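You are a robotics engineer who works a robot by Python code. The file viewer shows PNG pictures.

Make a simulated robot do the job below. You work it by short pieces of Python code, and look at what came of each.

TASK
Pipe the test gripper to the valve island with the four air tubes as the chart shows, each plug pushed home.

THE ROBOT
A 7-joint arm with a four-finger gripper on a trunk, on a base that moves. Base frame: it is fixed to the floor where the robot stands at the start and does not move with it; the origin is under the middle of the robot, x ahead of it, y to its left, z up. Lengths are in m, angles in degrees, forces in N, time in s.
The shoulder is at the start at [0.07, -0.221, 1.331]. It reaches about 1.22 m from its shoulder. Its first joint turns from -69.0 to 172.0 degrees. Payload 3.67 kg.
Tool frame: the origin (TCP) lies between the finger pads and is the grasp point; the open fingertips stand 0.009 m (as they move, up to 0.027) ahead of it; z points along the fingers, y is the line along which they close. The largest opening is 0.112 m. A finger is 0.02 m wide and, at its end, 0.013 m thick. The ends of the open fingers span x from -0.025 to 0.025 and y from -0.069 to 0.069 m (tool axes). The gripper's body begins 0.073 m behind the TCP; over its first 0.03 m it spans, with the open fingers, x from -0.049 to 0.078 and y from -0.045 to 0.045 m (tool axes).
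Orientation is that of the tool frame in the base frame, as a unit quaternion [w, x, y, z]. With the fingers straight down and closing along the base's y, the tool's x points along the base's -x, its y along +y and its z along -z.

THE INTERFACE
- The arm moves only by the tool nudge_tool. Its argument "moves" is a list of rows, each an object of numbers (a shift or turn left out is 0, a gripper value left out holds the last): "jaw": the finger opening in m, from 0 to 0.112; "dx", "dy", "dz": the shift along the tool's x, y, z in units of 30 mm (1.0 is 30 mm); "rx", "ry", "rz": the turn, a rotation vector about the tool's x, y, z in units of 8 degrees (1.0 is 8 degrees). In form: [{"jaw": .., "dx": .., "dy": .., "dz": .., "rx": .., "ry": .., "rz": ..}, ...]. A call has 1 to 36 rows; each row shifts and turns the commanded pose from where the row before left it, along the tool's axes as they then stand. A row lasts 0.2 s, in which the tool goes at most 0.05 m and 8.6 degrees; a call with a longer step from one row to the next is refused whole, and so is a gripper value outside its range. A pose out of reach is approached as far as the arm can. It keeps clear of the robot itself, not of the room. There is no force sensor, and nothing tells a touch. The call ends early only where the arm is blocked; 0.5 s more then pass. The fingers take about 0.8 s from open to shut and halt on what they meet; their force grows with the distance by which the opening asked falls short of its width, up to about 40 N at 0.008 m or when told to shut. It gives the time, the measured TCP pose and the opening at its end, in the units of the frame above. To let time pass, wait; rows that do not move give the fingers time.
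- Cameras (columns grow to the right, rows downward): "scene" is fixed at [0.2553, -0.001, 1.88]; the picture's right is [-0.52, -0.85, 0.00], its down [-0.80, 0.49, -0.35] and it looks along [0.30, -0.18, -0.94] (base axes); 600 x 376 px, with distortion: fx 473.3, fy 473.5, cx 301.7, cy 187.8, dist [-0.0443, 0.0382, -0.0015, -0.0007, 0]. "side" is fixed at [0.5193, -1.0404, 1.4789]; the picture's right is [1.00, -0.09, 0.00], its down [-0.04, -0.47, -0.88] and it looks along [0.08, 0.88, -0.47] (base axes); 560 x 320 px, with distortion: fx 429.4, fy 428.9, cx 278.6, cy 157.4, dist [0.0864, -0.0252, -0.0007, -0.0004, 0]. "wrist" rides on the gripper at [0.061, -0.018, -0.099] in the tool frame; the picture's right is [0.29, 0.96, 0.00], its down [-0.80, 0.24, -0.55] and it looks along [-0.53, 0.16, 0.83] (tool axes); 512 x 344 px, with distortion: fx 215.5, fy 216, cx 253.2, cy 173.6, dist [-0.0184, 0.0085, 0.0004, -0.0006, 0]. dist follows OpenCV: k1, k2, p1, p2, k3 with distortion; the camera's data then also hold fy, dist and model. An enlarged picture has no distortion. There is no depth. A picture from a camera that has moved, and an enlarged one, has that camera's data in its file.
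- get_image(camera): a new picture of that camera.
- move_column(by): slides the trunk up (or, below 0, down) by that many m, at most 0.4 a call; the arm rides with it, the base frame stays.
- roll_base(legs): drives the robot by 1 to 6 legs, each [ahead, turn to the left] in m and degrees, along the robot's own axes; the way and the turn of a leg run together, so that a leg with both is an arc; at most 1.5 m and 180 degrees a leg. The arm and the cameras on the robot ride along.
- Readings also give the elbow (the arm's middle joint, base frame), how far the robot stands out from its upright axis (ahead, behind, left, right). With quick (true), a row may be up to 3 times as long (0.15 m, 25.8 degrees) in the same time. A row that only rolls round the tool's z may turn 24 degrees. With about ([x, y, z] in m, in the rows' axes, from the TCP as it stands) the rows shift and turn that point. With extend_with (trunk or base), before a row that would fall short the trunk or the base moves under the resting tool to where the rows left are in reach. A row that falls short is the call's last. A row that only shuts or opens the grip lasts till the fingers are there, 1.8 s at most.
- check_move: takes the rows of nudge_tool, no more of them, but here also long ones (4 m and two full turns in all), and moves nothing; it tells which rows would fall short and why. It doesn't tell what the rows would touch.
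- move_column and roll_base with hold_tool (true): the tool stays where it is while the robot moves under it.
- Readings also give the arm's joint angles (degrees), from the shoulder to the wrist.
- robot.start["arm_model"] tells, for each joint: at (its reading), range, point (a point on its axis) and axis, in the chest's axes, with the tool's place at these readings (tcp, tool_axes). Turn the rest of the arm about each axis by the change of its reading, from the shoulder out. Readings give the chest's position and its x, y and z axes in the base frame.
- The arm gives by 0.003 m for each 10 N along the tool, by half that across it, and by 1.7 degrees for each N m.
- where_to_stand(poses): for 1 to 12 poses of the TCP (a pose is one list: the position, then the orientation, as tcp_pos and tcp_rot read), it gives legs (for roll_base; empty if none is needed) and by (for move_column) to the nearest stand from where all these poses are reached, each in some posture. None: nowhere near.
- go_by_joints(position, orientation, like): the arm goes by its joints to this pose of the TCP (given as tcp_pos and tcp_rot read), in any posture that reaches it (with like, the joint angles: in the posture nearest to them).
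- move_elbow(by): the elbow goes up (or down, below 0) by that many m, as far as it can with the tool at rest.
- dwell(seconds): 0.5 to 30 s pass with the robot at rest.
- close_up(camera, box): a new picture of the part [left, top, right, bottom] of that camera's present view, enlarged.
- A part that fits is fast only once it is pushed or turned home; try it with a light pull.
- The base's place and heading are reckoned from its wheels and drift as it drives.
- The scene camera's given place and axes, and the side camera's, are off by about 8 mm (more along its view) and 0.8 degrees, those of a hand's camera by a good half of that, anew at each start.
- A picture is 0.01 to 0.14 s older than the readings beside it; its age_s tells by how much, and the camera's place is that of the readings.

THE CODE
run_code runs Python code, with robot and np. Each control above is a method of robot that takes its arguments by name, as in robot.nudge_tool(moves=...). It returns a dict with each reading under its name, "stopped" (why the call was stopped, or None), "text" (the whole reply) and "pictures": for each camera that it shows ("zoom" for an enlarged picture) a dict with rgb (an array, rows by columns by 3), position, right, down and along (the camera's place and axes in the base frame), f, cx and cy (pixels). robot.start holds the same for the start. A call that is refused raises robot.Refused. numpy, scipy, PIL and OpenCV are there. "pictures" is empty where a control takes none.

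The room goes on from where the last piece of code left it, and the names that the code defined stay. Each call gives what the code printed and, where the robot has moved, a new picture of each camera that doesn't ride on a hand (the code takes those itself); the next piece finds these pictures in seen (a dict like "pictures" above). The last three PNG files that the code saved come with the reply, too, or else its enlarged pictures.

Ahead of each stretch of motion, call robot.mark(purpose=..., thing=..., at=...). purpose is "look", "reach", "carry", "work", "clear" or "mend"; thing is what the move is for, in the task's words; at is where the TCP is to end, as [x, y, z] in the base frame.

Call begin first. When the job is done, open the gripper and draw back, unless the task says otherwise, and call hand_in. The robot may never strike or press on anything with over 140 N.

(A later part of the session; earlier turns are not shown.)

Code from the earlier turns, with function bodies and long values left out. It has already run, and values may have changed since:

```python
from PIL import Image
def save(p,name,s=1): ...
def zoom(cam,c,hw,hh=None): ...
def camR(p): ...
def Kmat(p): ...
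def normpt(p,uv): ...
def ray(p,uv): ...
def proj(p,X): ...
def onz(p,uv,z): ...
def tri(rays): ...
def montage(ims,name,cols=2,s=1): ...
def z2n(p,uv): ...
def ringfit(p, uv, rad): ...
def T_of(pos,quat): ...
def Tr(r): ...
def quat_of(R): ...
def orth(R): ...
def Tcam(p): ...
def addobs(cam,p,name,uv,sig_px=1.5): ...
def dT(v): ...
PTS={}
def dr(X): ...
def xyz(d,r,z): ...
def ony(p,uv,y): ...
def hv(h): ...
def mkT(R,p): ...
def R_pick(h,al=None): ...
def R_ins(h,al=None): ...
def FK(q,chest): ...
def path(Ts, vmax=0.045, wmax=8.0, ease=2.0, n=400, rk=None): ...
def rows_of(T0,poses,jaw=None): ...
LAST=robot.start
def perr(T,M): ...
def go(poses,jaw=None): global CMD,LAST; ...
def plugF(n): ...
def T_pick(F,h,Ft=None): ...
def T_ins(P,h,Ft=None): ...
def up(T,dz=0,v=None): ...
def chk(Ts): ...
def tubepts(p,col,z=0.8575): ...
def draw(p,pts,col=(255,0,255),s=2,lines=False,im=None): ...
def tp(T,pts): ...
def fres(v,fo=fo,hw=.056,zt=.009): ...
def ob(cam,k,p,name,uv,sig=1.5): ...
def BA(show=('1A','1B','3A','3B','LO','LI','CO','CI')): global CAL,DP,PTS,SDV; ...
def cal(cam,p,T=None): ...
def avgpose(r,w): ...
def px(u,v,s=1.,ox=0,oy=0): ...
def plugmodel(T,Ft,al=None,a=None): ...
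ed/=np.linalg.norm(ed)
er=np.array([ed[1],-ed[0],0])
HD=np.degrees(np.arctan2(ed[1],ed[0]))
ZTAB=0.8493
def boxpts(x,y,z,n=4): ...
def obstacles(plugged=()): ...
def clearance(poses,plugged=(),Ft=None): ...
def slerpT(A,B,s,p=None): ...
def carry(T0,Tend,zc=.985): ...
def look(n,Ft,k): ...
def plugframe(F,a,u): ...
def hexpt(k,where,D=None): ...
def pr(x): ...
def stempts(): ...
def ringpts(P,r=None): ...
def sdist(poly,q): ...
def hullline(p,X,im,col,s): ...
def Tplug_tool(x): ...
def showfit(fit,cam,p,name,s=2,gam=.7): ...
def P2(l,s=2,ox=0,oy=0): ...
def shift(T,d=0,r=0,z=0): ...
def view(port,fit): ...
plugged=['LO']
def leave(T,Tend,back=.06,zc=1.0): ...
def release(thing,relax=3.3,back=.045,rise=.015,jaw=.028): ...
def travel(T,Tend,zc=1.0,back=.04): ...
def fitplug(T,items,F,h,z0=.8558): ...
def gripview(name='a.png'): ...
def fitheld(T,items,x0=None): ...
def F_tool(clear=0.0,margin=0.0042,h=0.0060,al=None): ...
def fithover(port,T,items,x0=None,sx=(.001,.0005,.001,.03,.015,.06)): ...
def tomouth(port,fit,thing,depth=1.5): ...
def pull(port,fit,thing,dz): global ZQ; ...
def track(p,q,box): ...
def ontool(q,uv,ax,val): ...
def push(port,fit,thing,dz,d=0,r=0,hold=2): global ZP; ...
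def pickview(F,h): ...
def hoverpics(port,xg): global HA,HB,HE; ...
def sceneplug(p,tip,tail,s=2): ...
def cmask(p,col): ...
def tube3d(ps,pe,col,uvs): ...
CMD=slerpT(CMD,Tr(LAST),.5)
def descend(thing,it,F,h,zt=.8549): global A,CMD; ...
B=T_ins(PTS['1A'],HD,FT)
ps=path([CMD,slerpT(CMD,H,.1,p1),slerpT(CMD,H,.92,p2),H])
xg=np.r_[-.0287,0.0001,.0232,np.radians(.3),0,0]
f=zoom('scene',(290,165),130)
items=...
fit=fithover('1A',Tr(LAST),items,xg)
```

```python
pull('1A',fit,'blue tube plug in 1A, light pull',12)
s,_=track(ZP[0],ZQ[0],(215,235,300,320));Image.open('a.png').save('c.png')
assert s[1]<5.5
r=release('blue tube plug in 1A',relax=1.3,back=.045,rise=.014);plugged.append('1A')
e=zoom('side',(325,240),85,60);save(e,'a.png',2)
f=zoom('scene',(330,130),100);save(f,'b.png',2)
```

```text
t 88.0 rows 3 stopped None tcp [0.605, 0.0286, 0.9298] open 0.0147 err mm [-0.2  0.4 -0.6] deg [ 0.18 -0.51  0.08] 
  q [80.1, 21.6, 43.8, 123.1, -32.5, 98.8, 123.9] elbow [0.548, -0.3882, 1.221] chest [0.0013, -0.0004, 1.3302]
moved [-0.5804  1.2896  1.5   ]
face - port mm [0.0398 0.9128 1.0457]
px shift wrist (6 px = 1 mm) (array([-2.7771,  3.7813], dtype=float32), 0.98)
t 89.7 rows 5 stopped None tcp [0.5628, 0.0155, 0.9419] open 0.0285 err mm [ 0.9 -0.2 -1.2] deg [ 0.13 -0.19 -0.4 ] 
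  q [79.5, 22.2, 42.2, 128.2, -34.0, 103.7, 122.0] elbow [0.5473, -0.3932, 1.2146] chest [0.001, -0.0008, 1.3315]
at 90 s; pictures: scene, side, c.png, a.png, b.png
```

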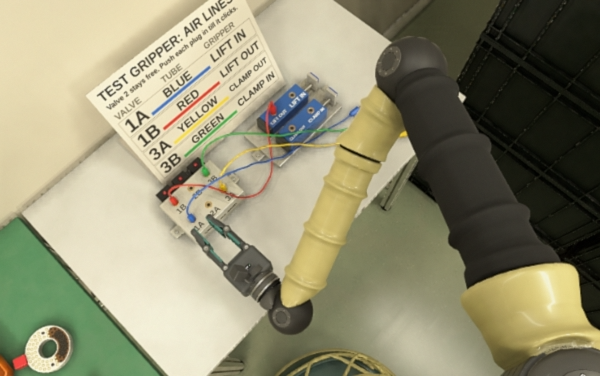

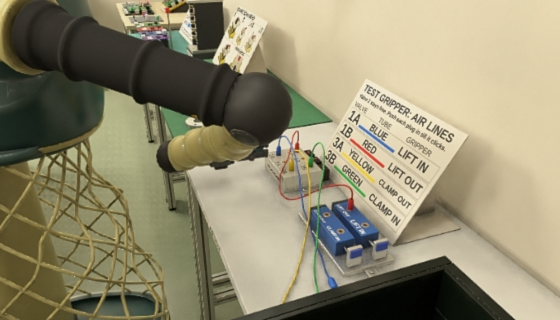

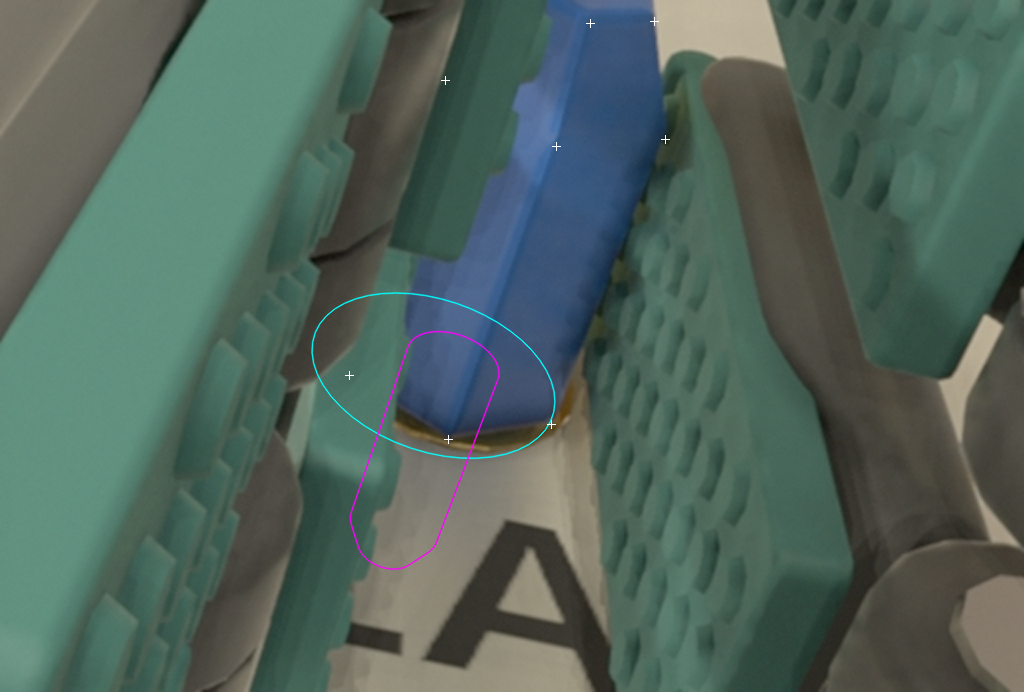

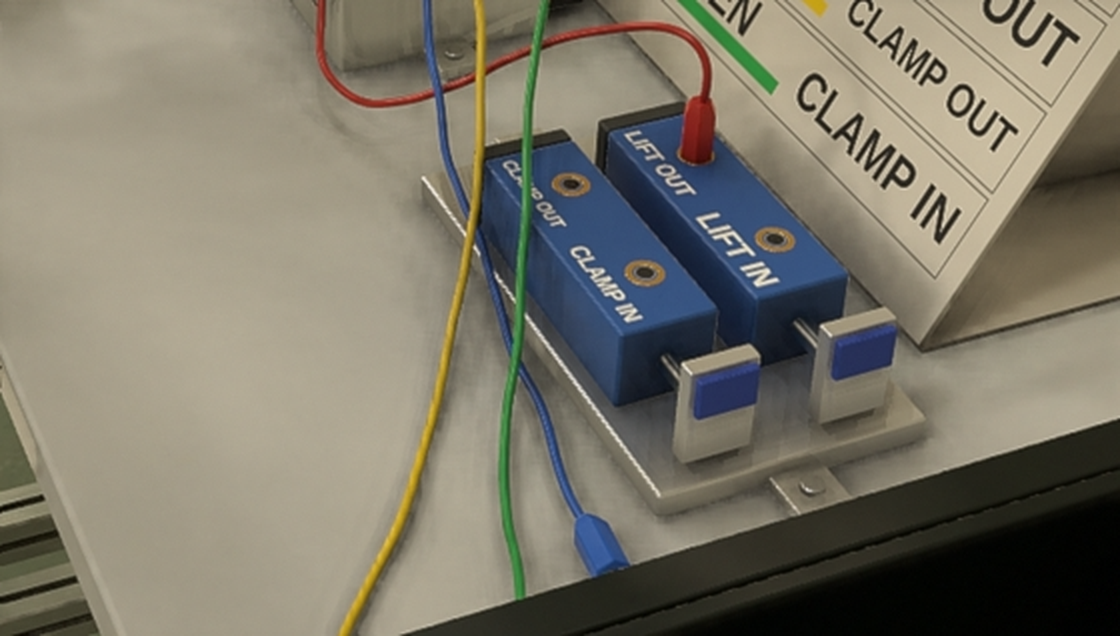

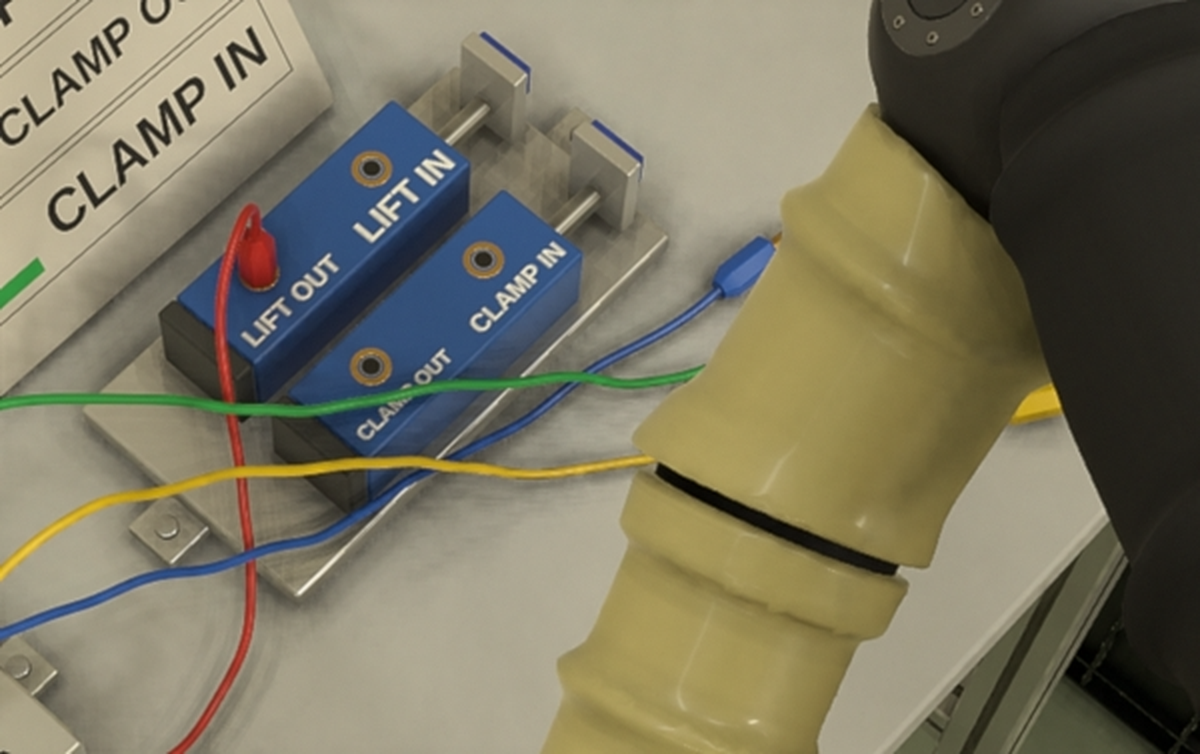

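```python
f2=zoom('scene',(348,112),28);save(f2,'a.png',2)
e2=zoom('side',(345,275),35);save(e2,'b.png',2)
qs,qe=cal('scene',f),cal('side',e)
for nm,a_,b_ in [('plate FR top',(668,238),(659,497)),('plate FL top',(298,595),(423,176)),('blue tail',(722,291),(583,517)),('cyl FR',(582,255),(623,335)),('cyl RR',(503,191),(716,314))]:
    X,er_=tri([ray(qs,P2(a_)[0]),ray(qe,P2(b_)[0])]);print(nm,dr(X),np.round(er_,4))
```

```text
plate FR top [0.5745 0.5848 0.8593] [0. 0.]
plate FL top [0.5741 0.3668 0.8608] [0. 0.]
blue tail [0.5433 0.5823 0.8576] [0.0005 0.0005]
cyl FR [0.5818 0.5369 0.8976] [0.0003 0.0003]
cyl RR [0.6235 0.5373 0.8963] [0.0005 0.0005]
at 90 s; pictures: a.png, b.png
```

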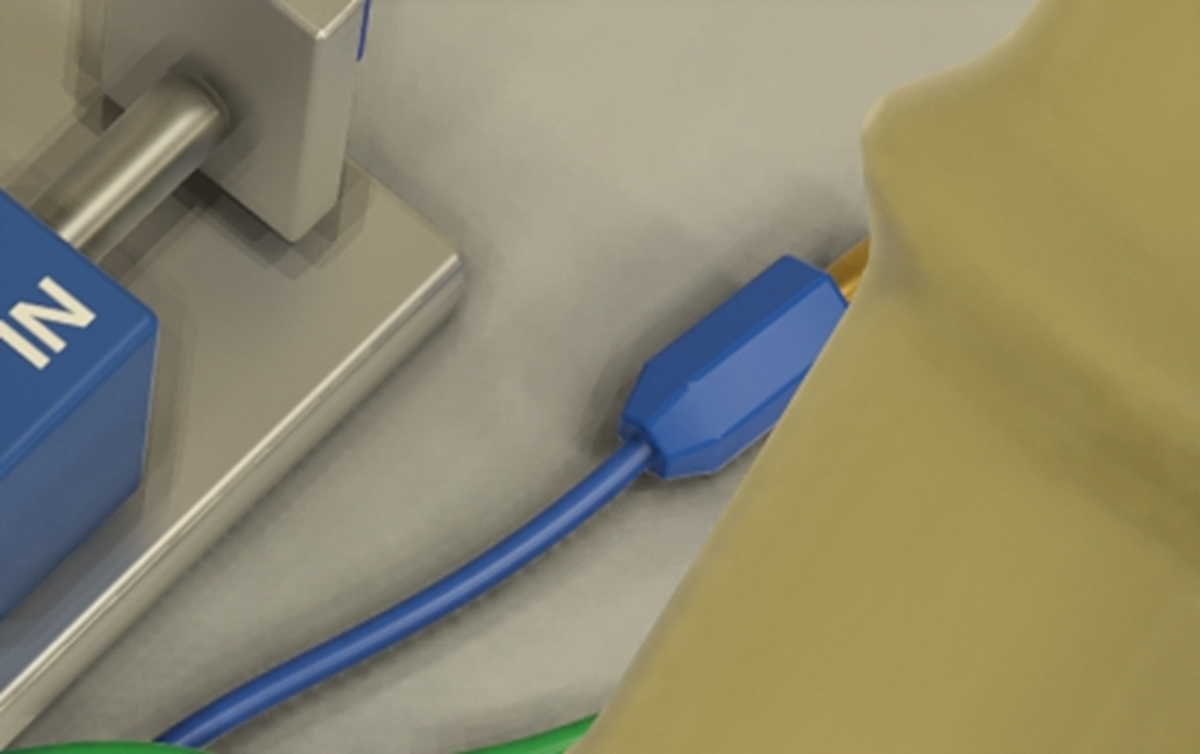

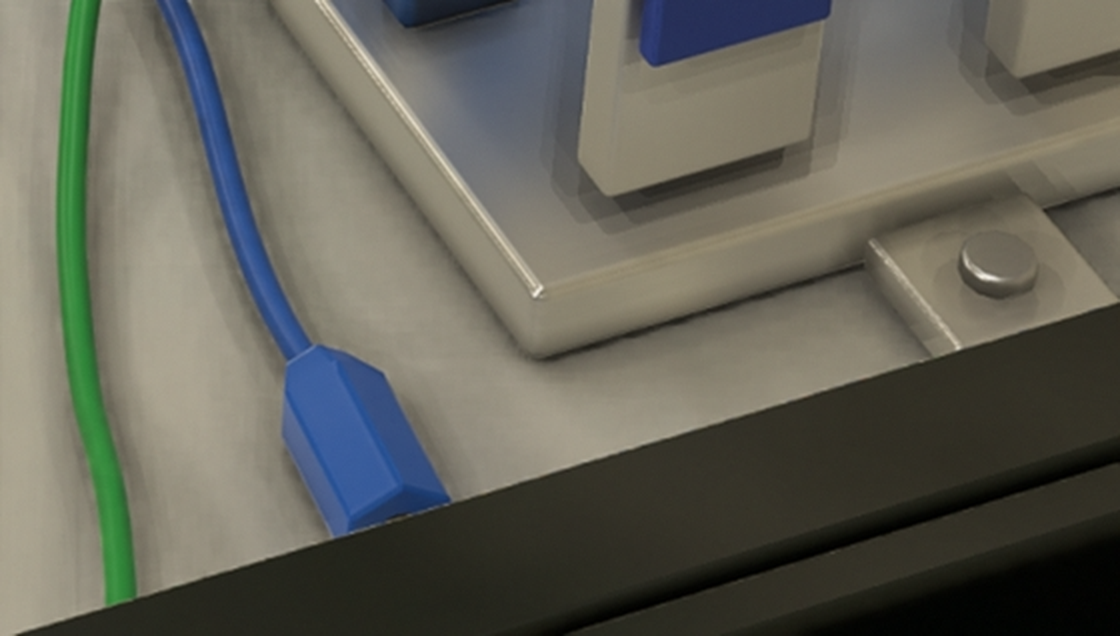

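```python
it=[('scene',f2,'tail',P2((641,451))),('scene',f2,(0,'f'),P2((826,272))),('scene',f2,(1,'f'),P2((787,255))),('scene',f2,(0,'s'),P2((690,383))),('scene',f2,(1,'s'),P2((643,364))),('scene',f2,(-1,'s'),P2((722,438))),
 ('side',e2,(0,'f'),P2((400,485))),('side',e2,(1,'f'),P2((449,497))),('side',e2,(-1,'f'),P2((349,522))),('side',e2,(1,'s'),P2((385,373))),('side',e2,(0,'t'),P2((318,344)))]
F,h,_=fitplug(np.eye(4),it,xyz(.542,.61,.8558),-76);print(dr(F),h)
tg=tubepts(cal('scene',f),'g',.852)
print([(r_,round(float(np.median(tg[abs(tg[:,1]-r_)<.002,0])),4)) for r_ in (.51,.52,.53,.54,.55)])
q=cal('side',e2);print([dr(onz(q,P2(u)[0],.8515)) for u in [(72,100),(72,250),(95,420),(120,590)]])
FTb=F_tool(margin=.0065);F[2]=.8555;A=T_pick(F,h,FTb)
for j in (.023,):
    for s_ in(-1,1): print(s_,[np.round(dr(x)[:2],4).tolist() for x in tp(A,[[x,s_*(j/2+.013),.02] for x in(.025,.005,-.025)])])
```

```text
plug shift [ 0.3916 -0.4161 -0.3372] [ 0.0848 -0.1181 -4.3596] res [ 0.1 -0.5  0.3  0.5 -0.2 -0.1 -0.3  0.1  0.4 -0.2  0.1  0.1  0.3 -0.   0.1  0.1  0.1 -0.6 -0.2 -0.1 -0.1  0.1  0.  -0.  -0.5  0.  -0.1 -0.2]
[0.5416 0.6104 0.8555] -80.35967775958459
[(0.51, 0.5669), (0.52, 0.5545), (0.53, 0.5415), (0.54, 0.5339), (0.55, 0.3251)]
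[array([0.5399, 0.5236, 0.8515]), array([0.5277, 0.5488, 0.8515]), array([0.5174, 0.5769, 0.8515]), array([0.5079, 0.6034, 0.8515])]
-1 [[0.5236, 0.5512], [0.5214, 0.5711], [0.518, 0.6009]]
1 [[0.5723, 0.5567], [0.5701, 0.5766], [0.5667, 0.6064]]
at 90 s; pictures: none, as the robot has not moved
```

```python
X,er_=tri([ray(cal('scene',f2),P2((293,240))[0]),ray(cal('side',e2),P2((580,160))[0])]);print('rod plate bottom',dr(X),er_)
X,er_=tri([ray(cal('scene',f2),P2((320,38))[0]),ray(qe,P2((681,362))[0])]);print('rod plate top',dr(X),er_)
def obstacles(plugged=()):
    a=dr(PTS['1A']);b=dr(PTS['3B']);c=dr(PTS['CO']);d=dr(PTS['LI'])
    O={'table':([.35,-.12,.8],[.93,.83,ZTAB]),'island':([.579,a[1]-.03,.8],[b[0]+.055,b[1]+.03,a[2]]),'cyl':([.582,.395,.8],[.686,.537,c[2]]),'base':([.574,.367,.8],[.70,.585,.860]),'rod':([.586,.56,.8],[.685,.578,.909]),'crate':([-.2,.91,0],[.5,1.4,1.25])}
    for n in plugged:
        p=dr(PTS[n]);O[n]=(p+[-.008,-.008,0],p+[.008,.008,.03])
    return O
h=-79.5;A=T_pick(F,h,FTb);H=up(A,.02)
CMD=slerpT(CMD,Tr(LAST),.5)
p1=CMD[:3,3]-ed*.10+er*.05;p1[2]=1.0;p2=H[:3,3]-ed*.03;p2[2]=1.0
ps=path([CMD,slerpT(CMD,H,.15,p1),slerpT(CMD,H,.95,p2),H]);clearance(ps,plugged);c=chk(ps)
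for T in ps: print(np.round(dr(T[:3,3]),3),end=' ')
```

```text
rod plate bottom [0.5881 0.5709 0.8654] [np.float64(8.337424481006361e-05), np.float64(8.33742448101197e-05)]
rod plate top [0.5877 0.5704 0.909 ] [np.float64(0.00014403310619175323), np.float64(0.00014403310619205196)]
  table [52, 69, 88, 98, 103, 105, 107, 108, 109, 109, 109, 107, 104, 97, 84, 59, 30, 20]
  island [27, 52, 77, 92, 102, 112, 124, 133, 142, 156, 174, 195, 218, 242, 264, 257, 247, 243]
  cyl [227, 218, 201, 183, 165, 148, 132, 119, 111, 108, 103, 96, 87, 74, 55, 29, 25, 19]
  base [206, 201, 188, 175, 162, 150, 141, 137, 135, 133, 129, 123, 115, 103, 86, 53, 22, 11]
  rod [385, 373, 354, 331, 308, 283, 258, 230, 202, 174, 146, 120, 96, 74, 54, 31, 16, 9]
would fall short: row 5, 6 (row 5: joint 4 at its end (1 is at the shoulder); short by 0.005 m and 1.0 degrees; another posture of the arm reaches the last pose; with extend_with the robot looks for a place from which the rows are in reach)
[0.536 0.146 0.947] [0.514 0.163 0.961] [0.494 0.189 0.974] [0.481 0.216 0.983] [0.474 0.245 0.989] [0.471 0.275 0.994] [0.471 0.305 0.997] [0.473 0.335 0.999] [0.477 0.366 1.   ] [0.482 0.397 1.   ] [0.488 0.428 0.999] [0.495 0.459 0.995] [0.502 0.488 0.989] [0.51  0.517 0.98 ] [0.519 0.545 0.964] [0.532 0.569 0.936] [0.542 0.577 0.908] [0.545 0.578 0.897]
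at 90 s; pictures: scene, side
```

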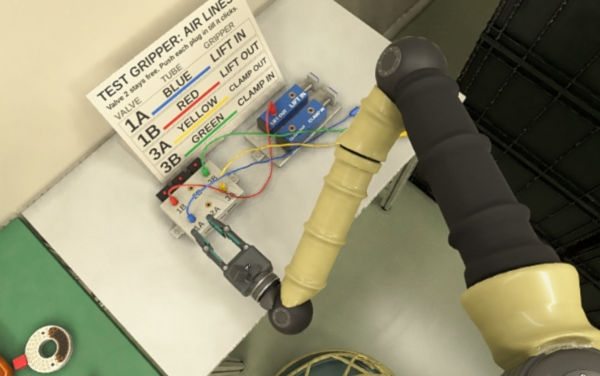

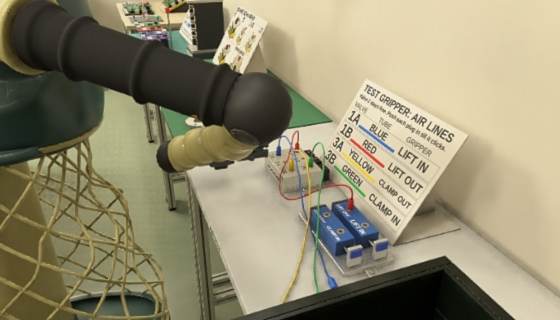

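```python
p1=CMD[:3,3]-ed*.045+er*.04;p1[2]=.995;p2=H[:3,3]-ed*.03;p2[2]=1.0
ps=path([CMD,slerpT(CMD,H,.1,p1),slerpT(CMD,H,.95,p2),H]);clearance(ps,plugged);c=chk(ps);assert 'every row' in c['text']
robot.mark(purpose='reach',thing='blue tube, free plug',at=A[:3,3].tolist())
r=go(ps,.0205);a=pickview(F,h)
e2=zoom('side',(335,265),45);save(e2,'c.png',2)
```

```text
table [54, 73, 91, 99, 102, 104, 105, 106, 107, 107, 107, 105, 101, 95, 83, 59, 30, 20]
  island [27, 46, 61, 71, 77, 85, 98, 114, 128, 146, 167, 190, 215, 240, 262, 257, 247, 243]
  cyl [225, 210, 189, 165, 143, 122, 104, 92, 88, 88, 86, 83, 77, 68, 51, 28, 25, 19]
  base [205, 194, 177, 159, 142, 129, 120, 118, 118, 118, 117, 113, 107, 98, 83, 53, 22, 11]
  rod [383, 364, 337, 311, 286, 261, 235, 210, 183, 156, 131, 107, 85, 66, 50, 30, 16, 9]
  1A [38, 54, 74, 97, 120, 140, 163, 187, 212, 239, 266, 294, 323, 342, 351, 355, 351, 349]
every row is in reach
t 93.7 rows 18 stopped None tcp [0.6812, -0.4023, 0.8991] open 0.0207 err mm [-2.4  1.9  1.7] deg [-0.27  0.05  0.21] 
  q [123.2, 22.8, -0.3, 104.9, -45.2, -20.5, 102.7] elbow [0.4903, -0.4201, 1.5584] chest [-0.0002, -0.0006, 1.3297]
at 94 s; pictures: scene, side, b.png, a.png, c.png
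```

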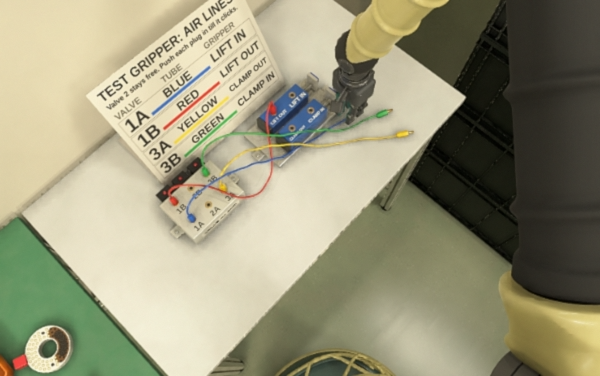

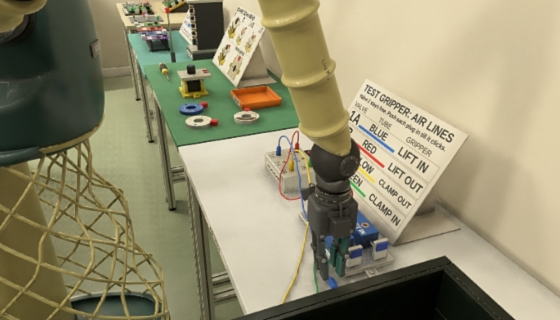

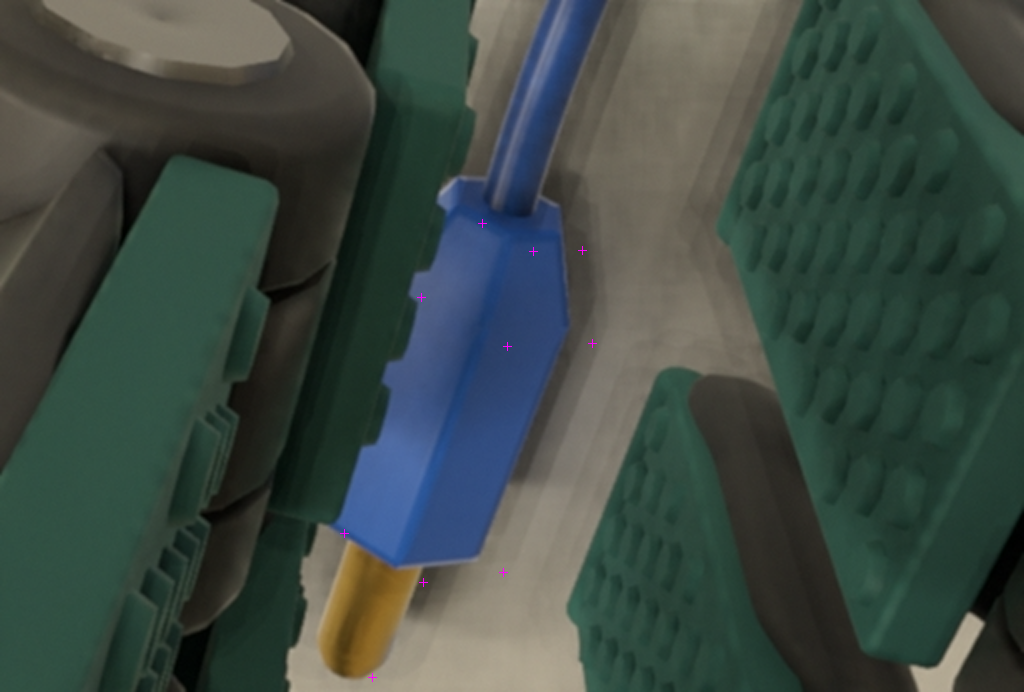

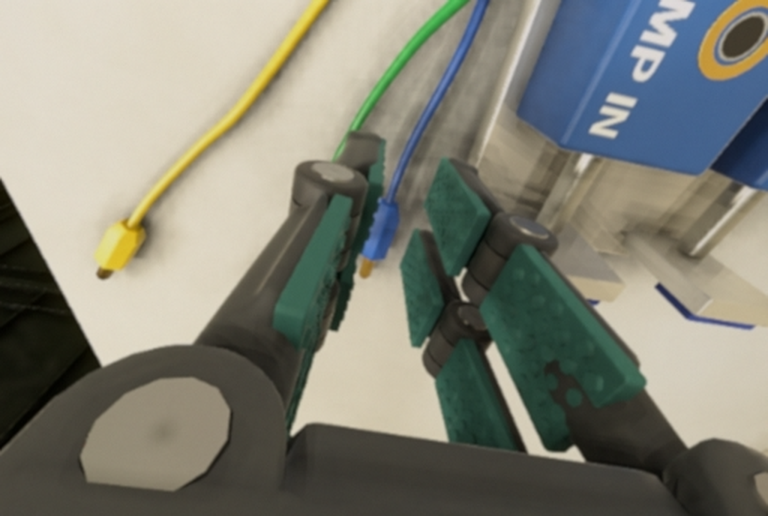

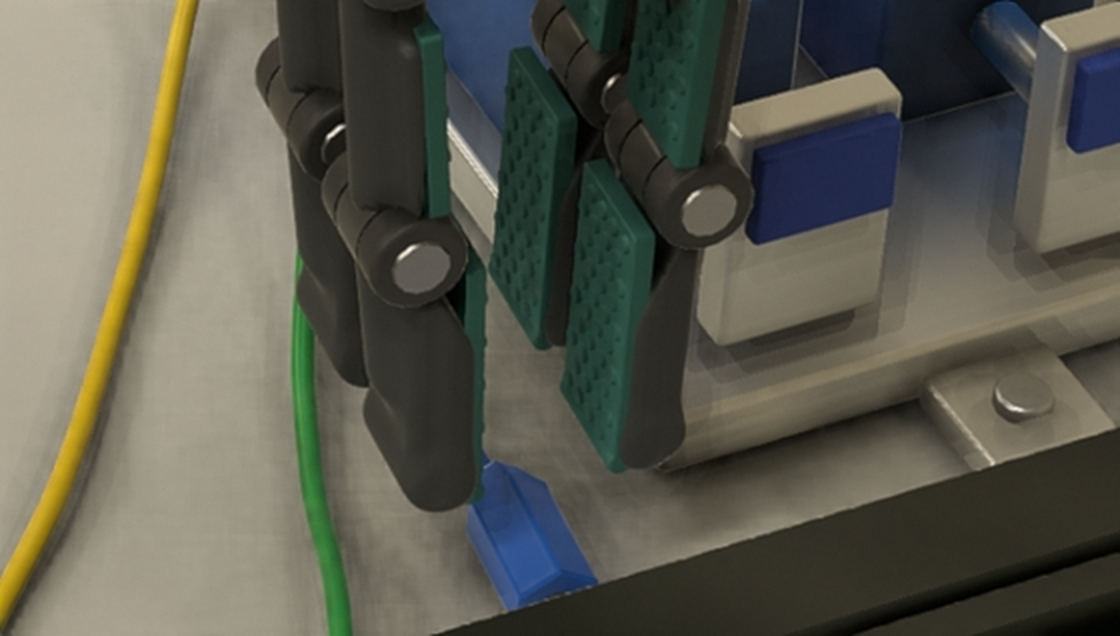

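```python
it=[('wrist',a,k,P2(uv)) for k,uv in [((0,'f'),(398,568)),((1,'f'),(480,558)),((1,'s'),(569,325)),((0,'t'),(510,235)),((1,'t'),(560,235)),('tail',(512,205))]]
F2,h2,_=fitplug(Tr(LAST),it,F,h);print(dr(F2),h2,dr(F))
T=Tr(LAST);q=cal('side',e2)
pred=proj(q,tp(T,[[.025,.0108,.0268],[.005,.0108,.0268],[-.005,.0108,.0268],[-.025,.0108,.0268],[-.025,-.0108,.0268]]))*2+.5
print(pred,'seen',[(491,277),(535,348),(561,392),(613,470),(478,500)],'mm/px',((T[:3,3]-q['position'])@q['along'])/q['f']/2*1000)
w=robot.get_image(camera='wrist')['pictures']['wrist'];print(perr(*avgpose(LAST,w)))
```

```text
plug shift [-0.8813 -2.1335  0.0617] [ 0.0772  0.1217 -0.4951] res [ 0.3 -0.5 -0.2  0.2  0.2  0.8  0.2 -0.4  0.2 -0.4 -0.7  0.3 -0.  -0.1  0.1  0.   0.1 -0. ]
[0.5395 0.6093 0.8559] -79.99496877254155 [0.5416 0.6104 0.8555]
[[474.6482 269.6653]
 [521.5923 347.096 ]
 [545.7808 386.993 ]
 [595.6649 469.273 ]
 [466.4196 496.6007]] seen [(491, 277), (535, 348), (561, 392), (613, 470), (478, 500)] mm/px 0.1572397831559729
(array([1.6275, 0.6347, 2.2046]), array([ 0.023 , -0.0186,  0.0562]))
at 94 s; pictures: none, as the robot has not moved
```

```python
CMD=shift(Tr(LAST),0,.5,-.5);F,h=F2.copy(),h2;F[2]=.8552;A=T_pick(F,h,FTb)
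robot.mark(purpose='reach',thing='blue tube, free plug',at=A[:3,3].tolist())
r=go(path([CMD,up(A,.016),A],vmax=.01))
def gripview(name='a.png',Ft=None):
    a=zoom('wrist',(265,175),70);q=cal('wrist',a,np.eye(4));Tp=Tplug_tool(np.r_[F_tool() if Ft is None else Ft,0,0,0])
    im=draw(q,tp(Tp,[hexpt(k,w) for k in(-1,0,1) for w in 'fst']),(255,0,255));hullline(q,tp(Tp,stempts()),im,(255,0,255),2);save(im,name);return a
a=gripview(Ft=FTb);e2=zoom('side',(332,275),35);save(e2,'c.png',2)
```

```text
t 94.9 rows 5 stopped None tcp [0.6836, -0.4022, 0.8808] open 0.0207 err mm [1.9 1.4 3.7] deg [ 0.3  -0.   -0.19] 
  q [121.0, 23.1, 0.0, 103.6, -44.3, -19.4, 102.6] elbow [0.5, -0.4252, 1.549] chest [-0.0003, -0.0004, 1.3311]
at 95 s; pictures: scene, side, a.png, c.png
```

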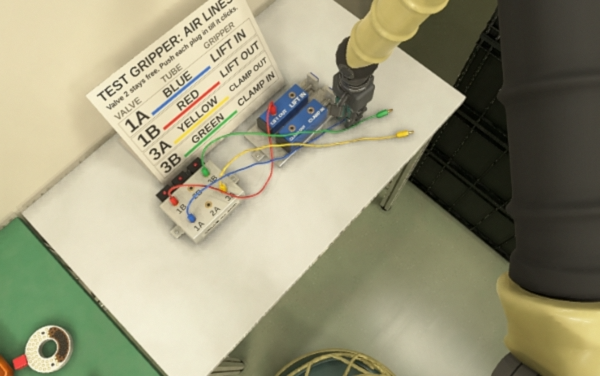

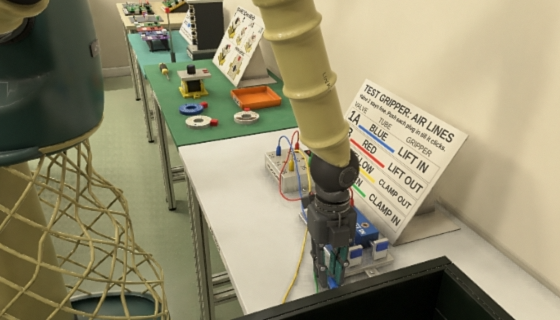

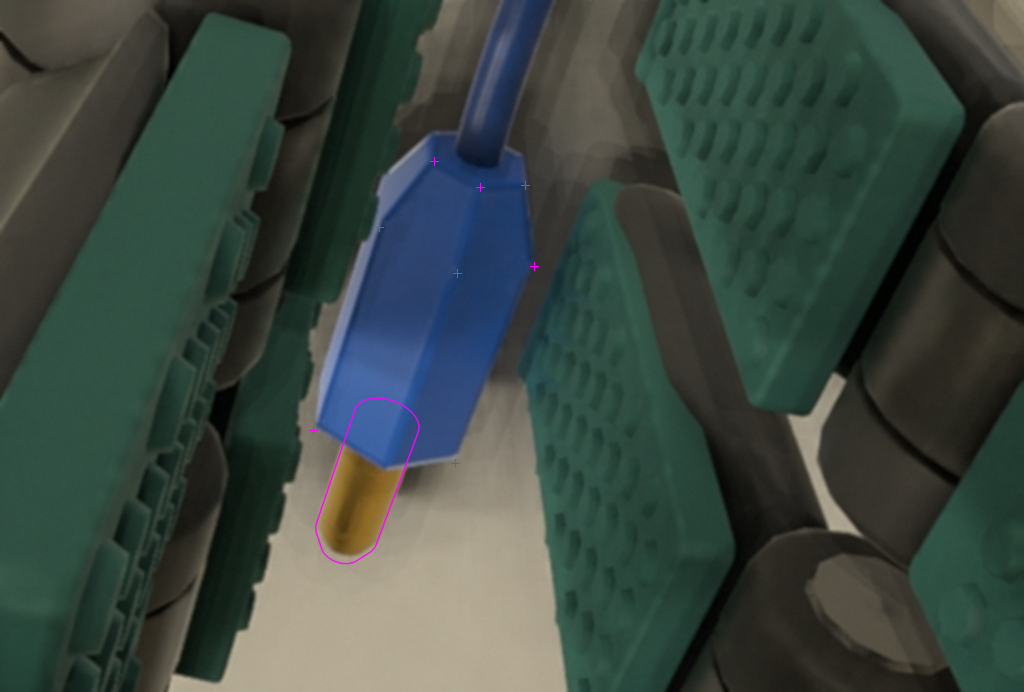

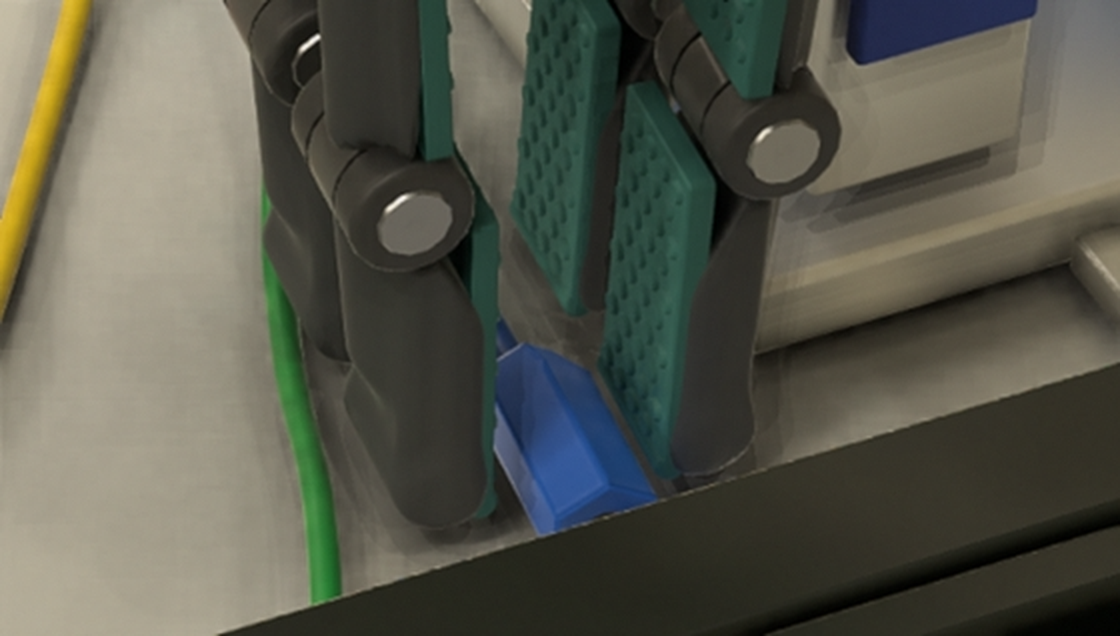

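```python
it=[('wrist',a,k,P2(uv)) for k,uv in [((0,'f'),(384,469)),((1,'f'),(458,458)),((-1,'f'),(316,425)),((1,'s'),(532,262)),((0,'t'),(477,188)),((1,'t'),(525,186)),((-1,'t'),(433,161)),('tail',(478,158))]]
it+=[('side',e2,(0,'f'),P2((607,485))),('side',e2,(1,'f'),P2((656,497))),('side',e2,(-1,'f'),P2((556,522))),('side',e2,(0,'t'),P2((525,344)))]
it+=[('side',e2,np.array([x,y,.0268]),P2(u)) for x,y,u in [(.025,.0108,(511,215)),(.005,.0108,(567,315)),(-.005,.0108,(598,362)),(-.025,.0108,(662,477)),(-.025,-.0108,(487,516))]]
xg=fitheld(Tr(LAST),it,np.r_[FTb,0,0,0])
```

```text
F tool [-32.8832   0.5147  25.7309] +- [0.13 0.14 0.17] pitch,yaw,roll [0.0018 0.0426 1.3962] shifts [-0.3356 -1.4026 -0.6175  0.      0.      0.    ] res [ 0.  -0.1 -0.7  0.1  0.1 -0.3  0.   1.   0.6 -0.4 -0.5 -0.3  0.4 -0.   0.4  0.6  0.3  0.7  0.   0.3  0.1 -1.2 -1.4  0.3 -0.5 -1.2  0.4  0.1 -0.2
  3.1 -1.6  0.1  3.  -2.3 -0.4  1.   0.8  0.   0.   0.  -0.2 -0.9 -0.4  0.   0.   0. ]
at 95 s; pictures: none, as the robot has not moved
```

```python
B0=up(CMD,-.002,hv(h)*.0008+CMD[:3,1]*.0004)
r=go([slerpT(CMD,B0,.5),B0],[.017,.017])
a=gripview(Ft=FTb);e3=zoom('side',(332,275),35);save(e3,'c.png',2)
print(track(e2,e3,(180,80,235,135)))
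```

```text
t 95.4 rows 2 stopped None tcp [0.6831, -0.4022, 0.8804] open 0.0178 err mm [0.9 2.1 5.3] deg [ 0.66  0.6  -0.2 ] 
  q [120.9, 23.8, 0.5, 103.3, -44.1, -20.4, 101.9] elbow [0.4974, -0.4329, 1.5418] chest [-0.0005, -0.0005, 1.3309]
(array([7.4286, 3.158 ], dtype=float32), 0.99)
at 95 s; pictures: scene, side, a.png, c.png
```

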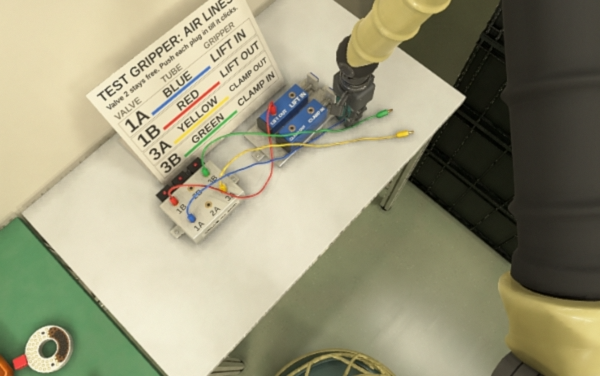

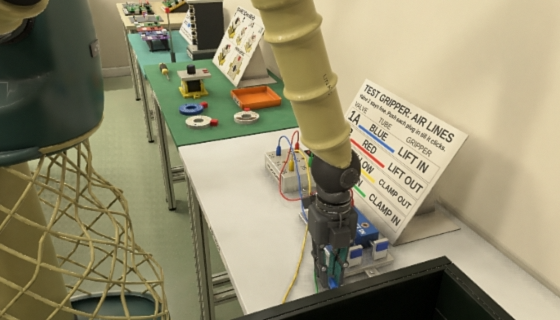

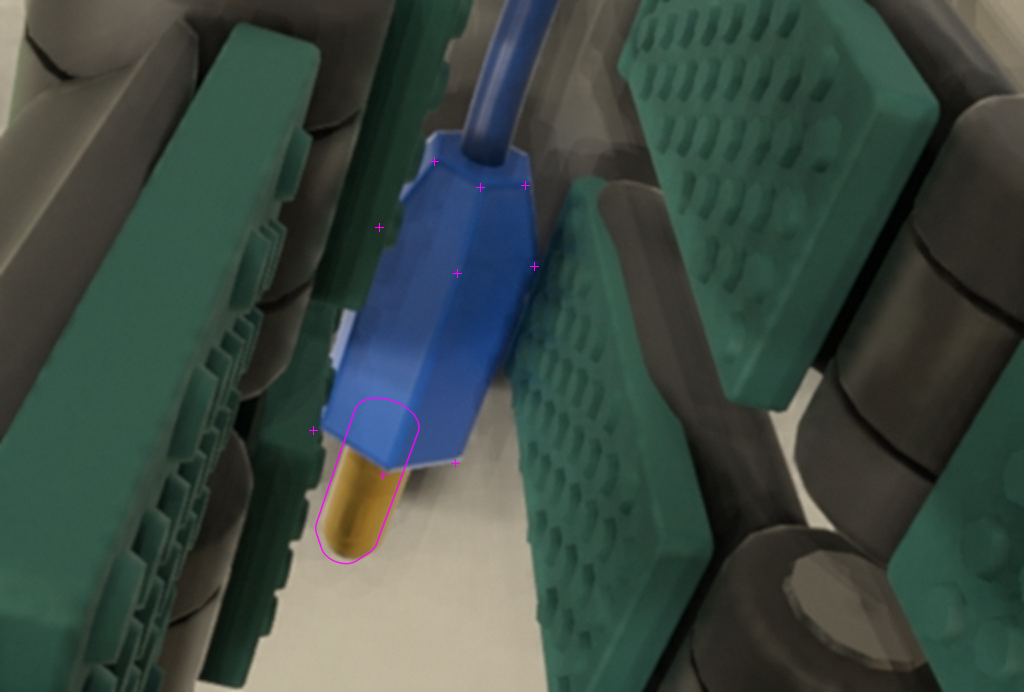

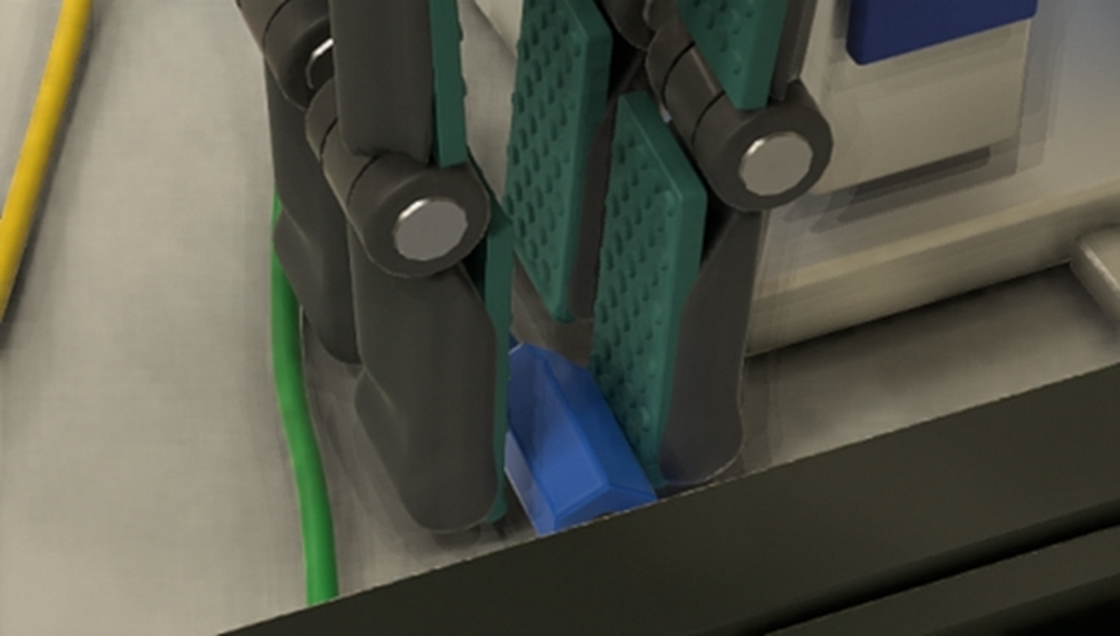

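```python
r=go([CMD],[0.0])
a=gripview(Ft=FTb);e3=zoom('side',(332,275),35);save(e3,'c.png',2)
```

```text
t 95.9 rows 1 stopped None tcp [0.6834, -0.404, 0.879] open 0.015 err mm [1.2 0.3 3.9] deg [-0.03  0.13 -0.35] 
  q [120.8, 22.8, -0.2, 103.5, -44.2, -19.4, 102.7] elbow [0.4985, -0.4256, 1.5486] chest [-0.0003, -0.0005, 1.3308]
at 96 s; pictures: scene, side, a.png, c.png
```

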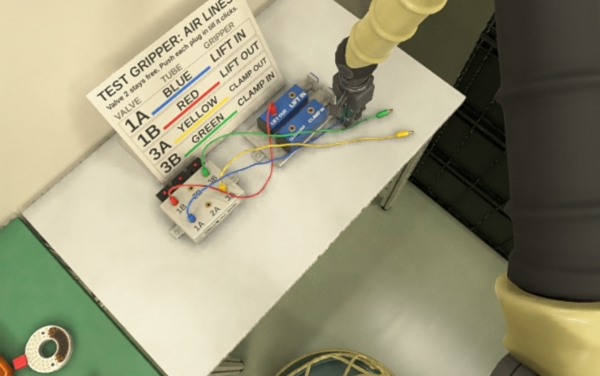

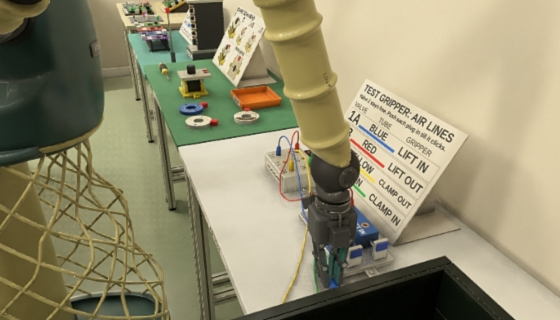

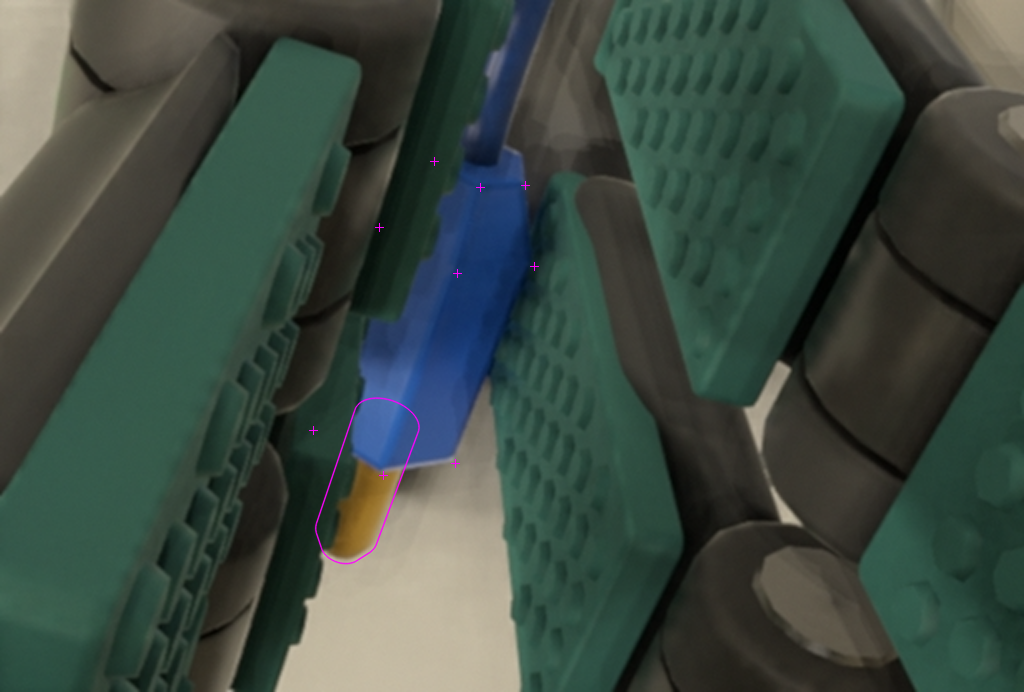

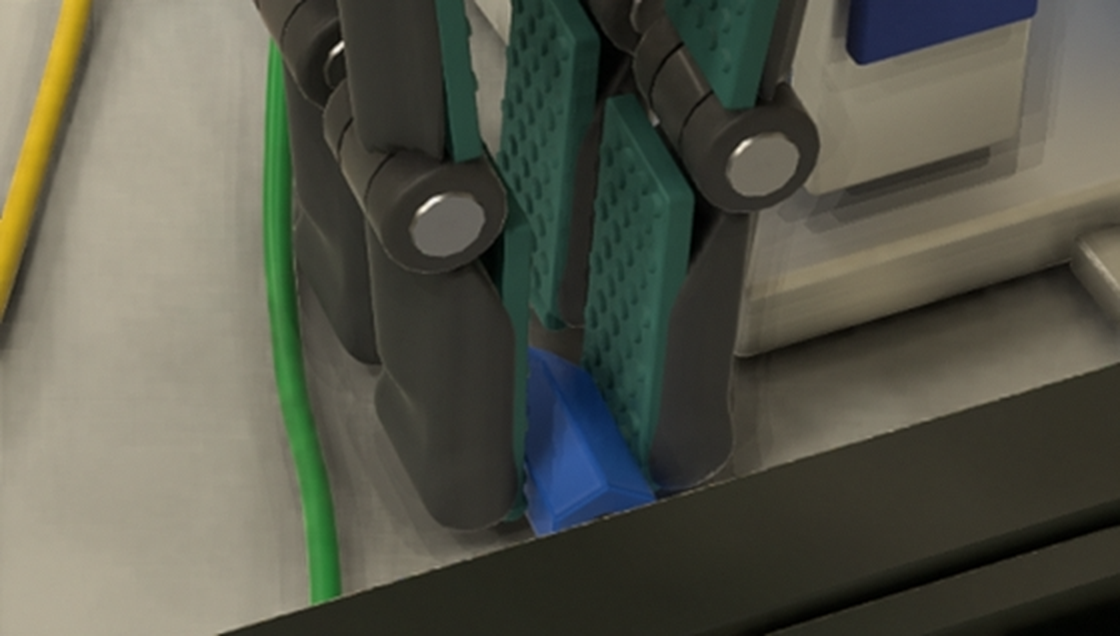

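```python
xg=np.r_[-.0326,0.0001,.0247,0,0,0];FT=xg[:3].copy()
CMD=up(CMD,.002)
B=T_ins(PTS['LI'],HD,FT);H=up(B,.0164+.008)
p1=CMD[:3,3]-ed*.015-er*.005;p1[2]=.955;p2=H[:3,3]-ed*.06;p2[2]=.98;p3=H[:3,3].copy();p3[2]=.975
ps=path([CMD,slerpT(CMD,H,.1,p1),slerpT(CMD,H,.75,p2),slerpT(CMD,H,.97,p3),H]);clearance(ps,plugged,Ft=FT);c=chk(ps)
for T in ps:
    ex=tp(T,[.025,0,.022])[0];print(np.round(dr(T[:3,3]),3),round(float(np.linalg.norm(ex-PTS['1A']-[0,0,.04])),3),end=' | ')
```

```text
table [11, 34, 51, 62, 68, 71, 72, 72, 72, 73, 74, 75, 75, 76, 73, 65, 58]
  cyl [18, 22, 21, 33, 42, 45, 44, 39, 32, 25, 24, 25, 25, 26, 23, 15, 8]
  base [8, 29, 50, 61, 69, 68, 66, 64, 62, 62, 63, 64, 65, 65, 62, 54, 48]
  rod [12, 22, 21, 24, 30, 31, 31, 32, 26, 25, 30, 38, 45, 50, 45, 31, 23]
  LO [118, 133, 131, 124, 117, 112, 107, 101, 93, 86, 80, 72, 61, 47, 39, 36, 35]
every row is in reach
[0.541 0.577 0.888] 0.425 | [0.538 0.573 0.912] 0.417 | [0.538 0.568 0.933] 0.408 | [0.541 0.562 0.947] 0.4 | [0.544 0.556 0.956] 0.393 | [0.549 0.549 0.962] 0.387 | [0.554 0.543 0.966] 0.381 | [0.56  0.536 0.969] 0.375 | [0.566 0.53  0.971] 0.371 | [0.573 0.524 0.974] 0.368 | [0.581 0.518 0.976] 0.365 | [0.59  0.514 0.977] 0.364 | [0.601 0.51  0.978] 0.364 | [0.616 0.508 0.977] 0.367 | [0.633 0.508 0.973] 0.372 | [0.643 0.508 0.964] 0.375 | [0.644 0.508 0.957] 0.375 |
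at 96 s; pictures: scene, side
```

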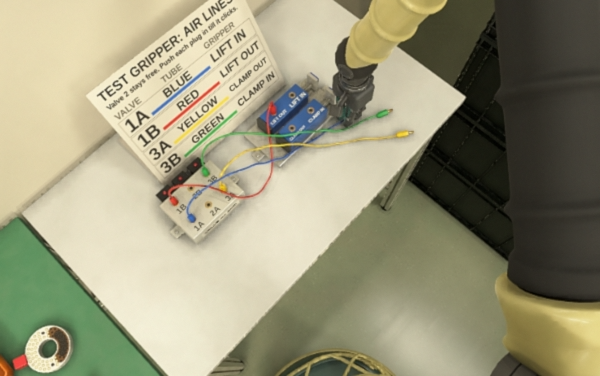

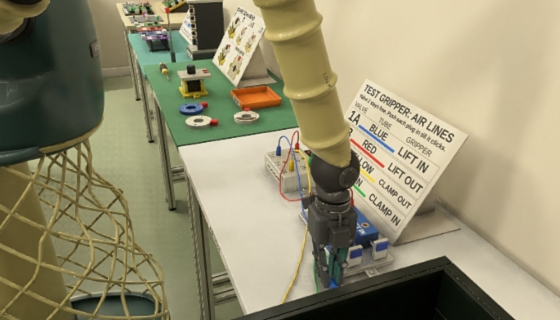

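```python
robot.mark(purpose='carry',thing='blue tube plug to LIFT IN',at=B[:3,3].tolist())
r=go(ps);hoverpics('LI',xg)
f=zoom('scene',(310,135),110);save(f,'c.png',2)
```

```text
t 99.9 rows 17 stopped None tcp [0.7614, -0.3105, 0.9551] open 0.015 err mm [ 1.4 -1.  -2.3] deg [ 0.26  0.07 -0.1 ] 
  q [85.2, 61.2, 48.9, 111.8, -55.1, 54.8, 139.7] elbow [0.3398, -0.6619, 1.289] chest [-0.001, -0.0014, 1.3332]
by readings, tip-port [1.0495 1.1519 5.6937]
at 100 s; pictures: scene, side, a.png, b.png, c.png
```

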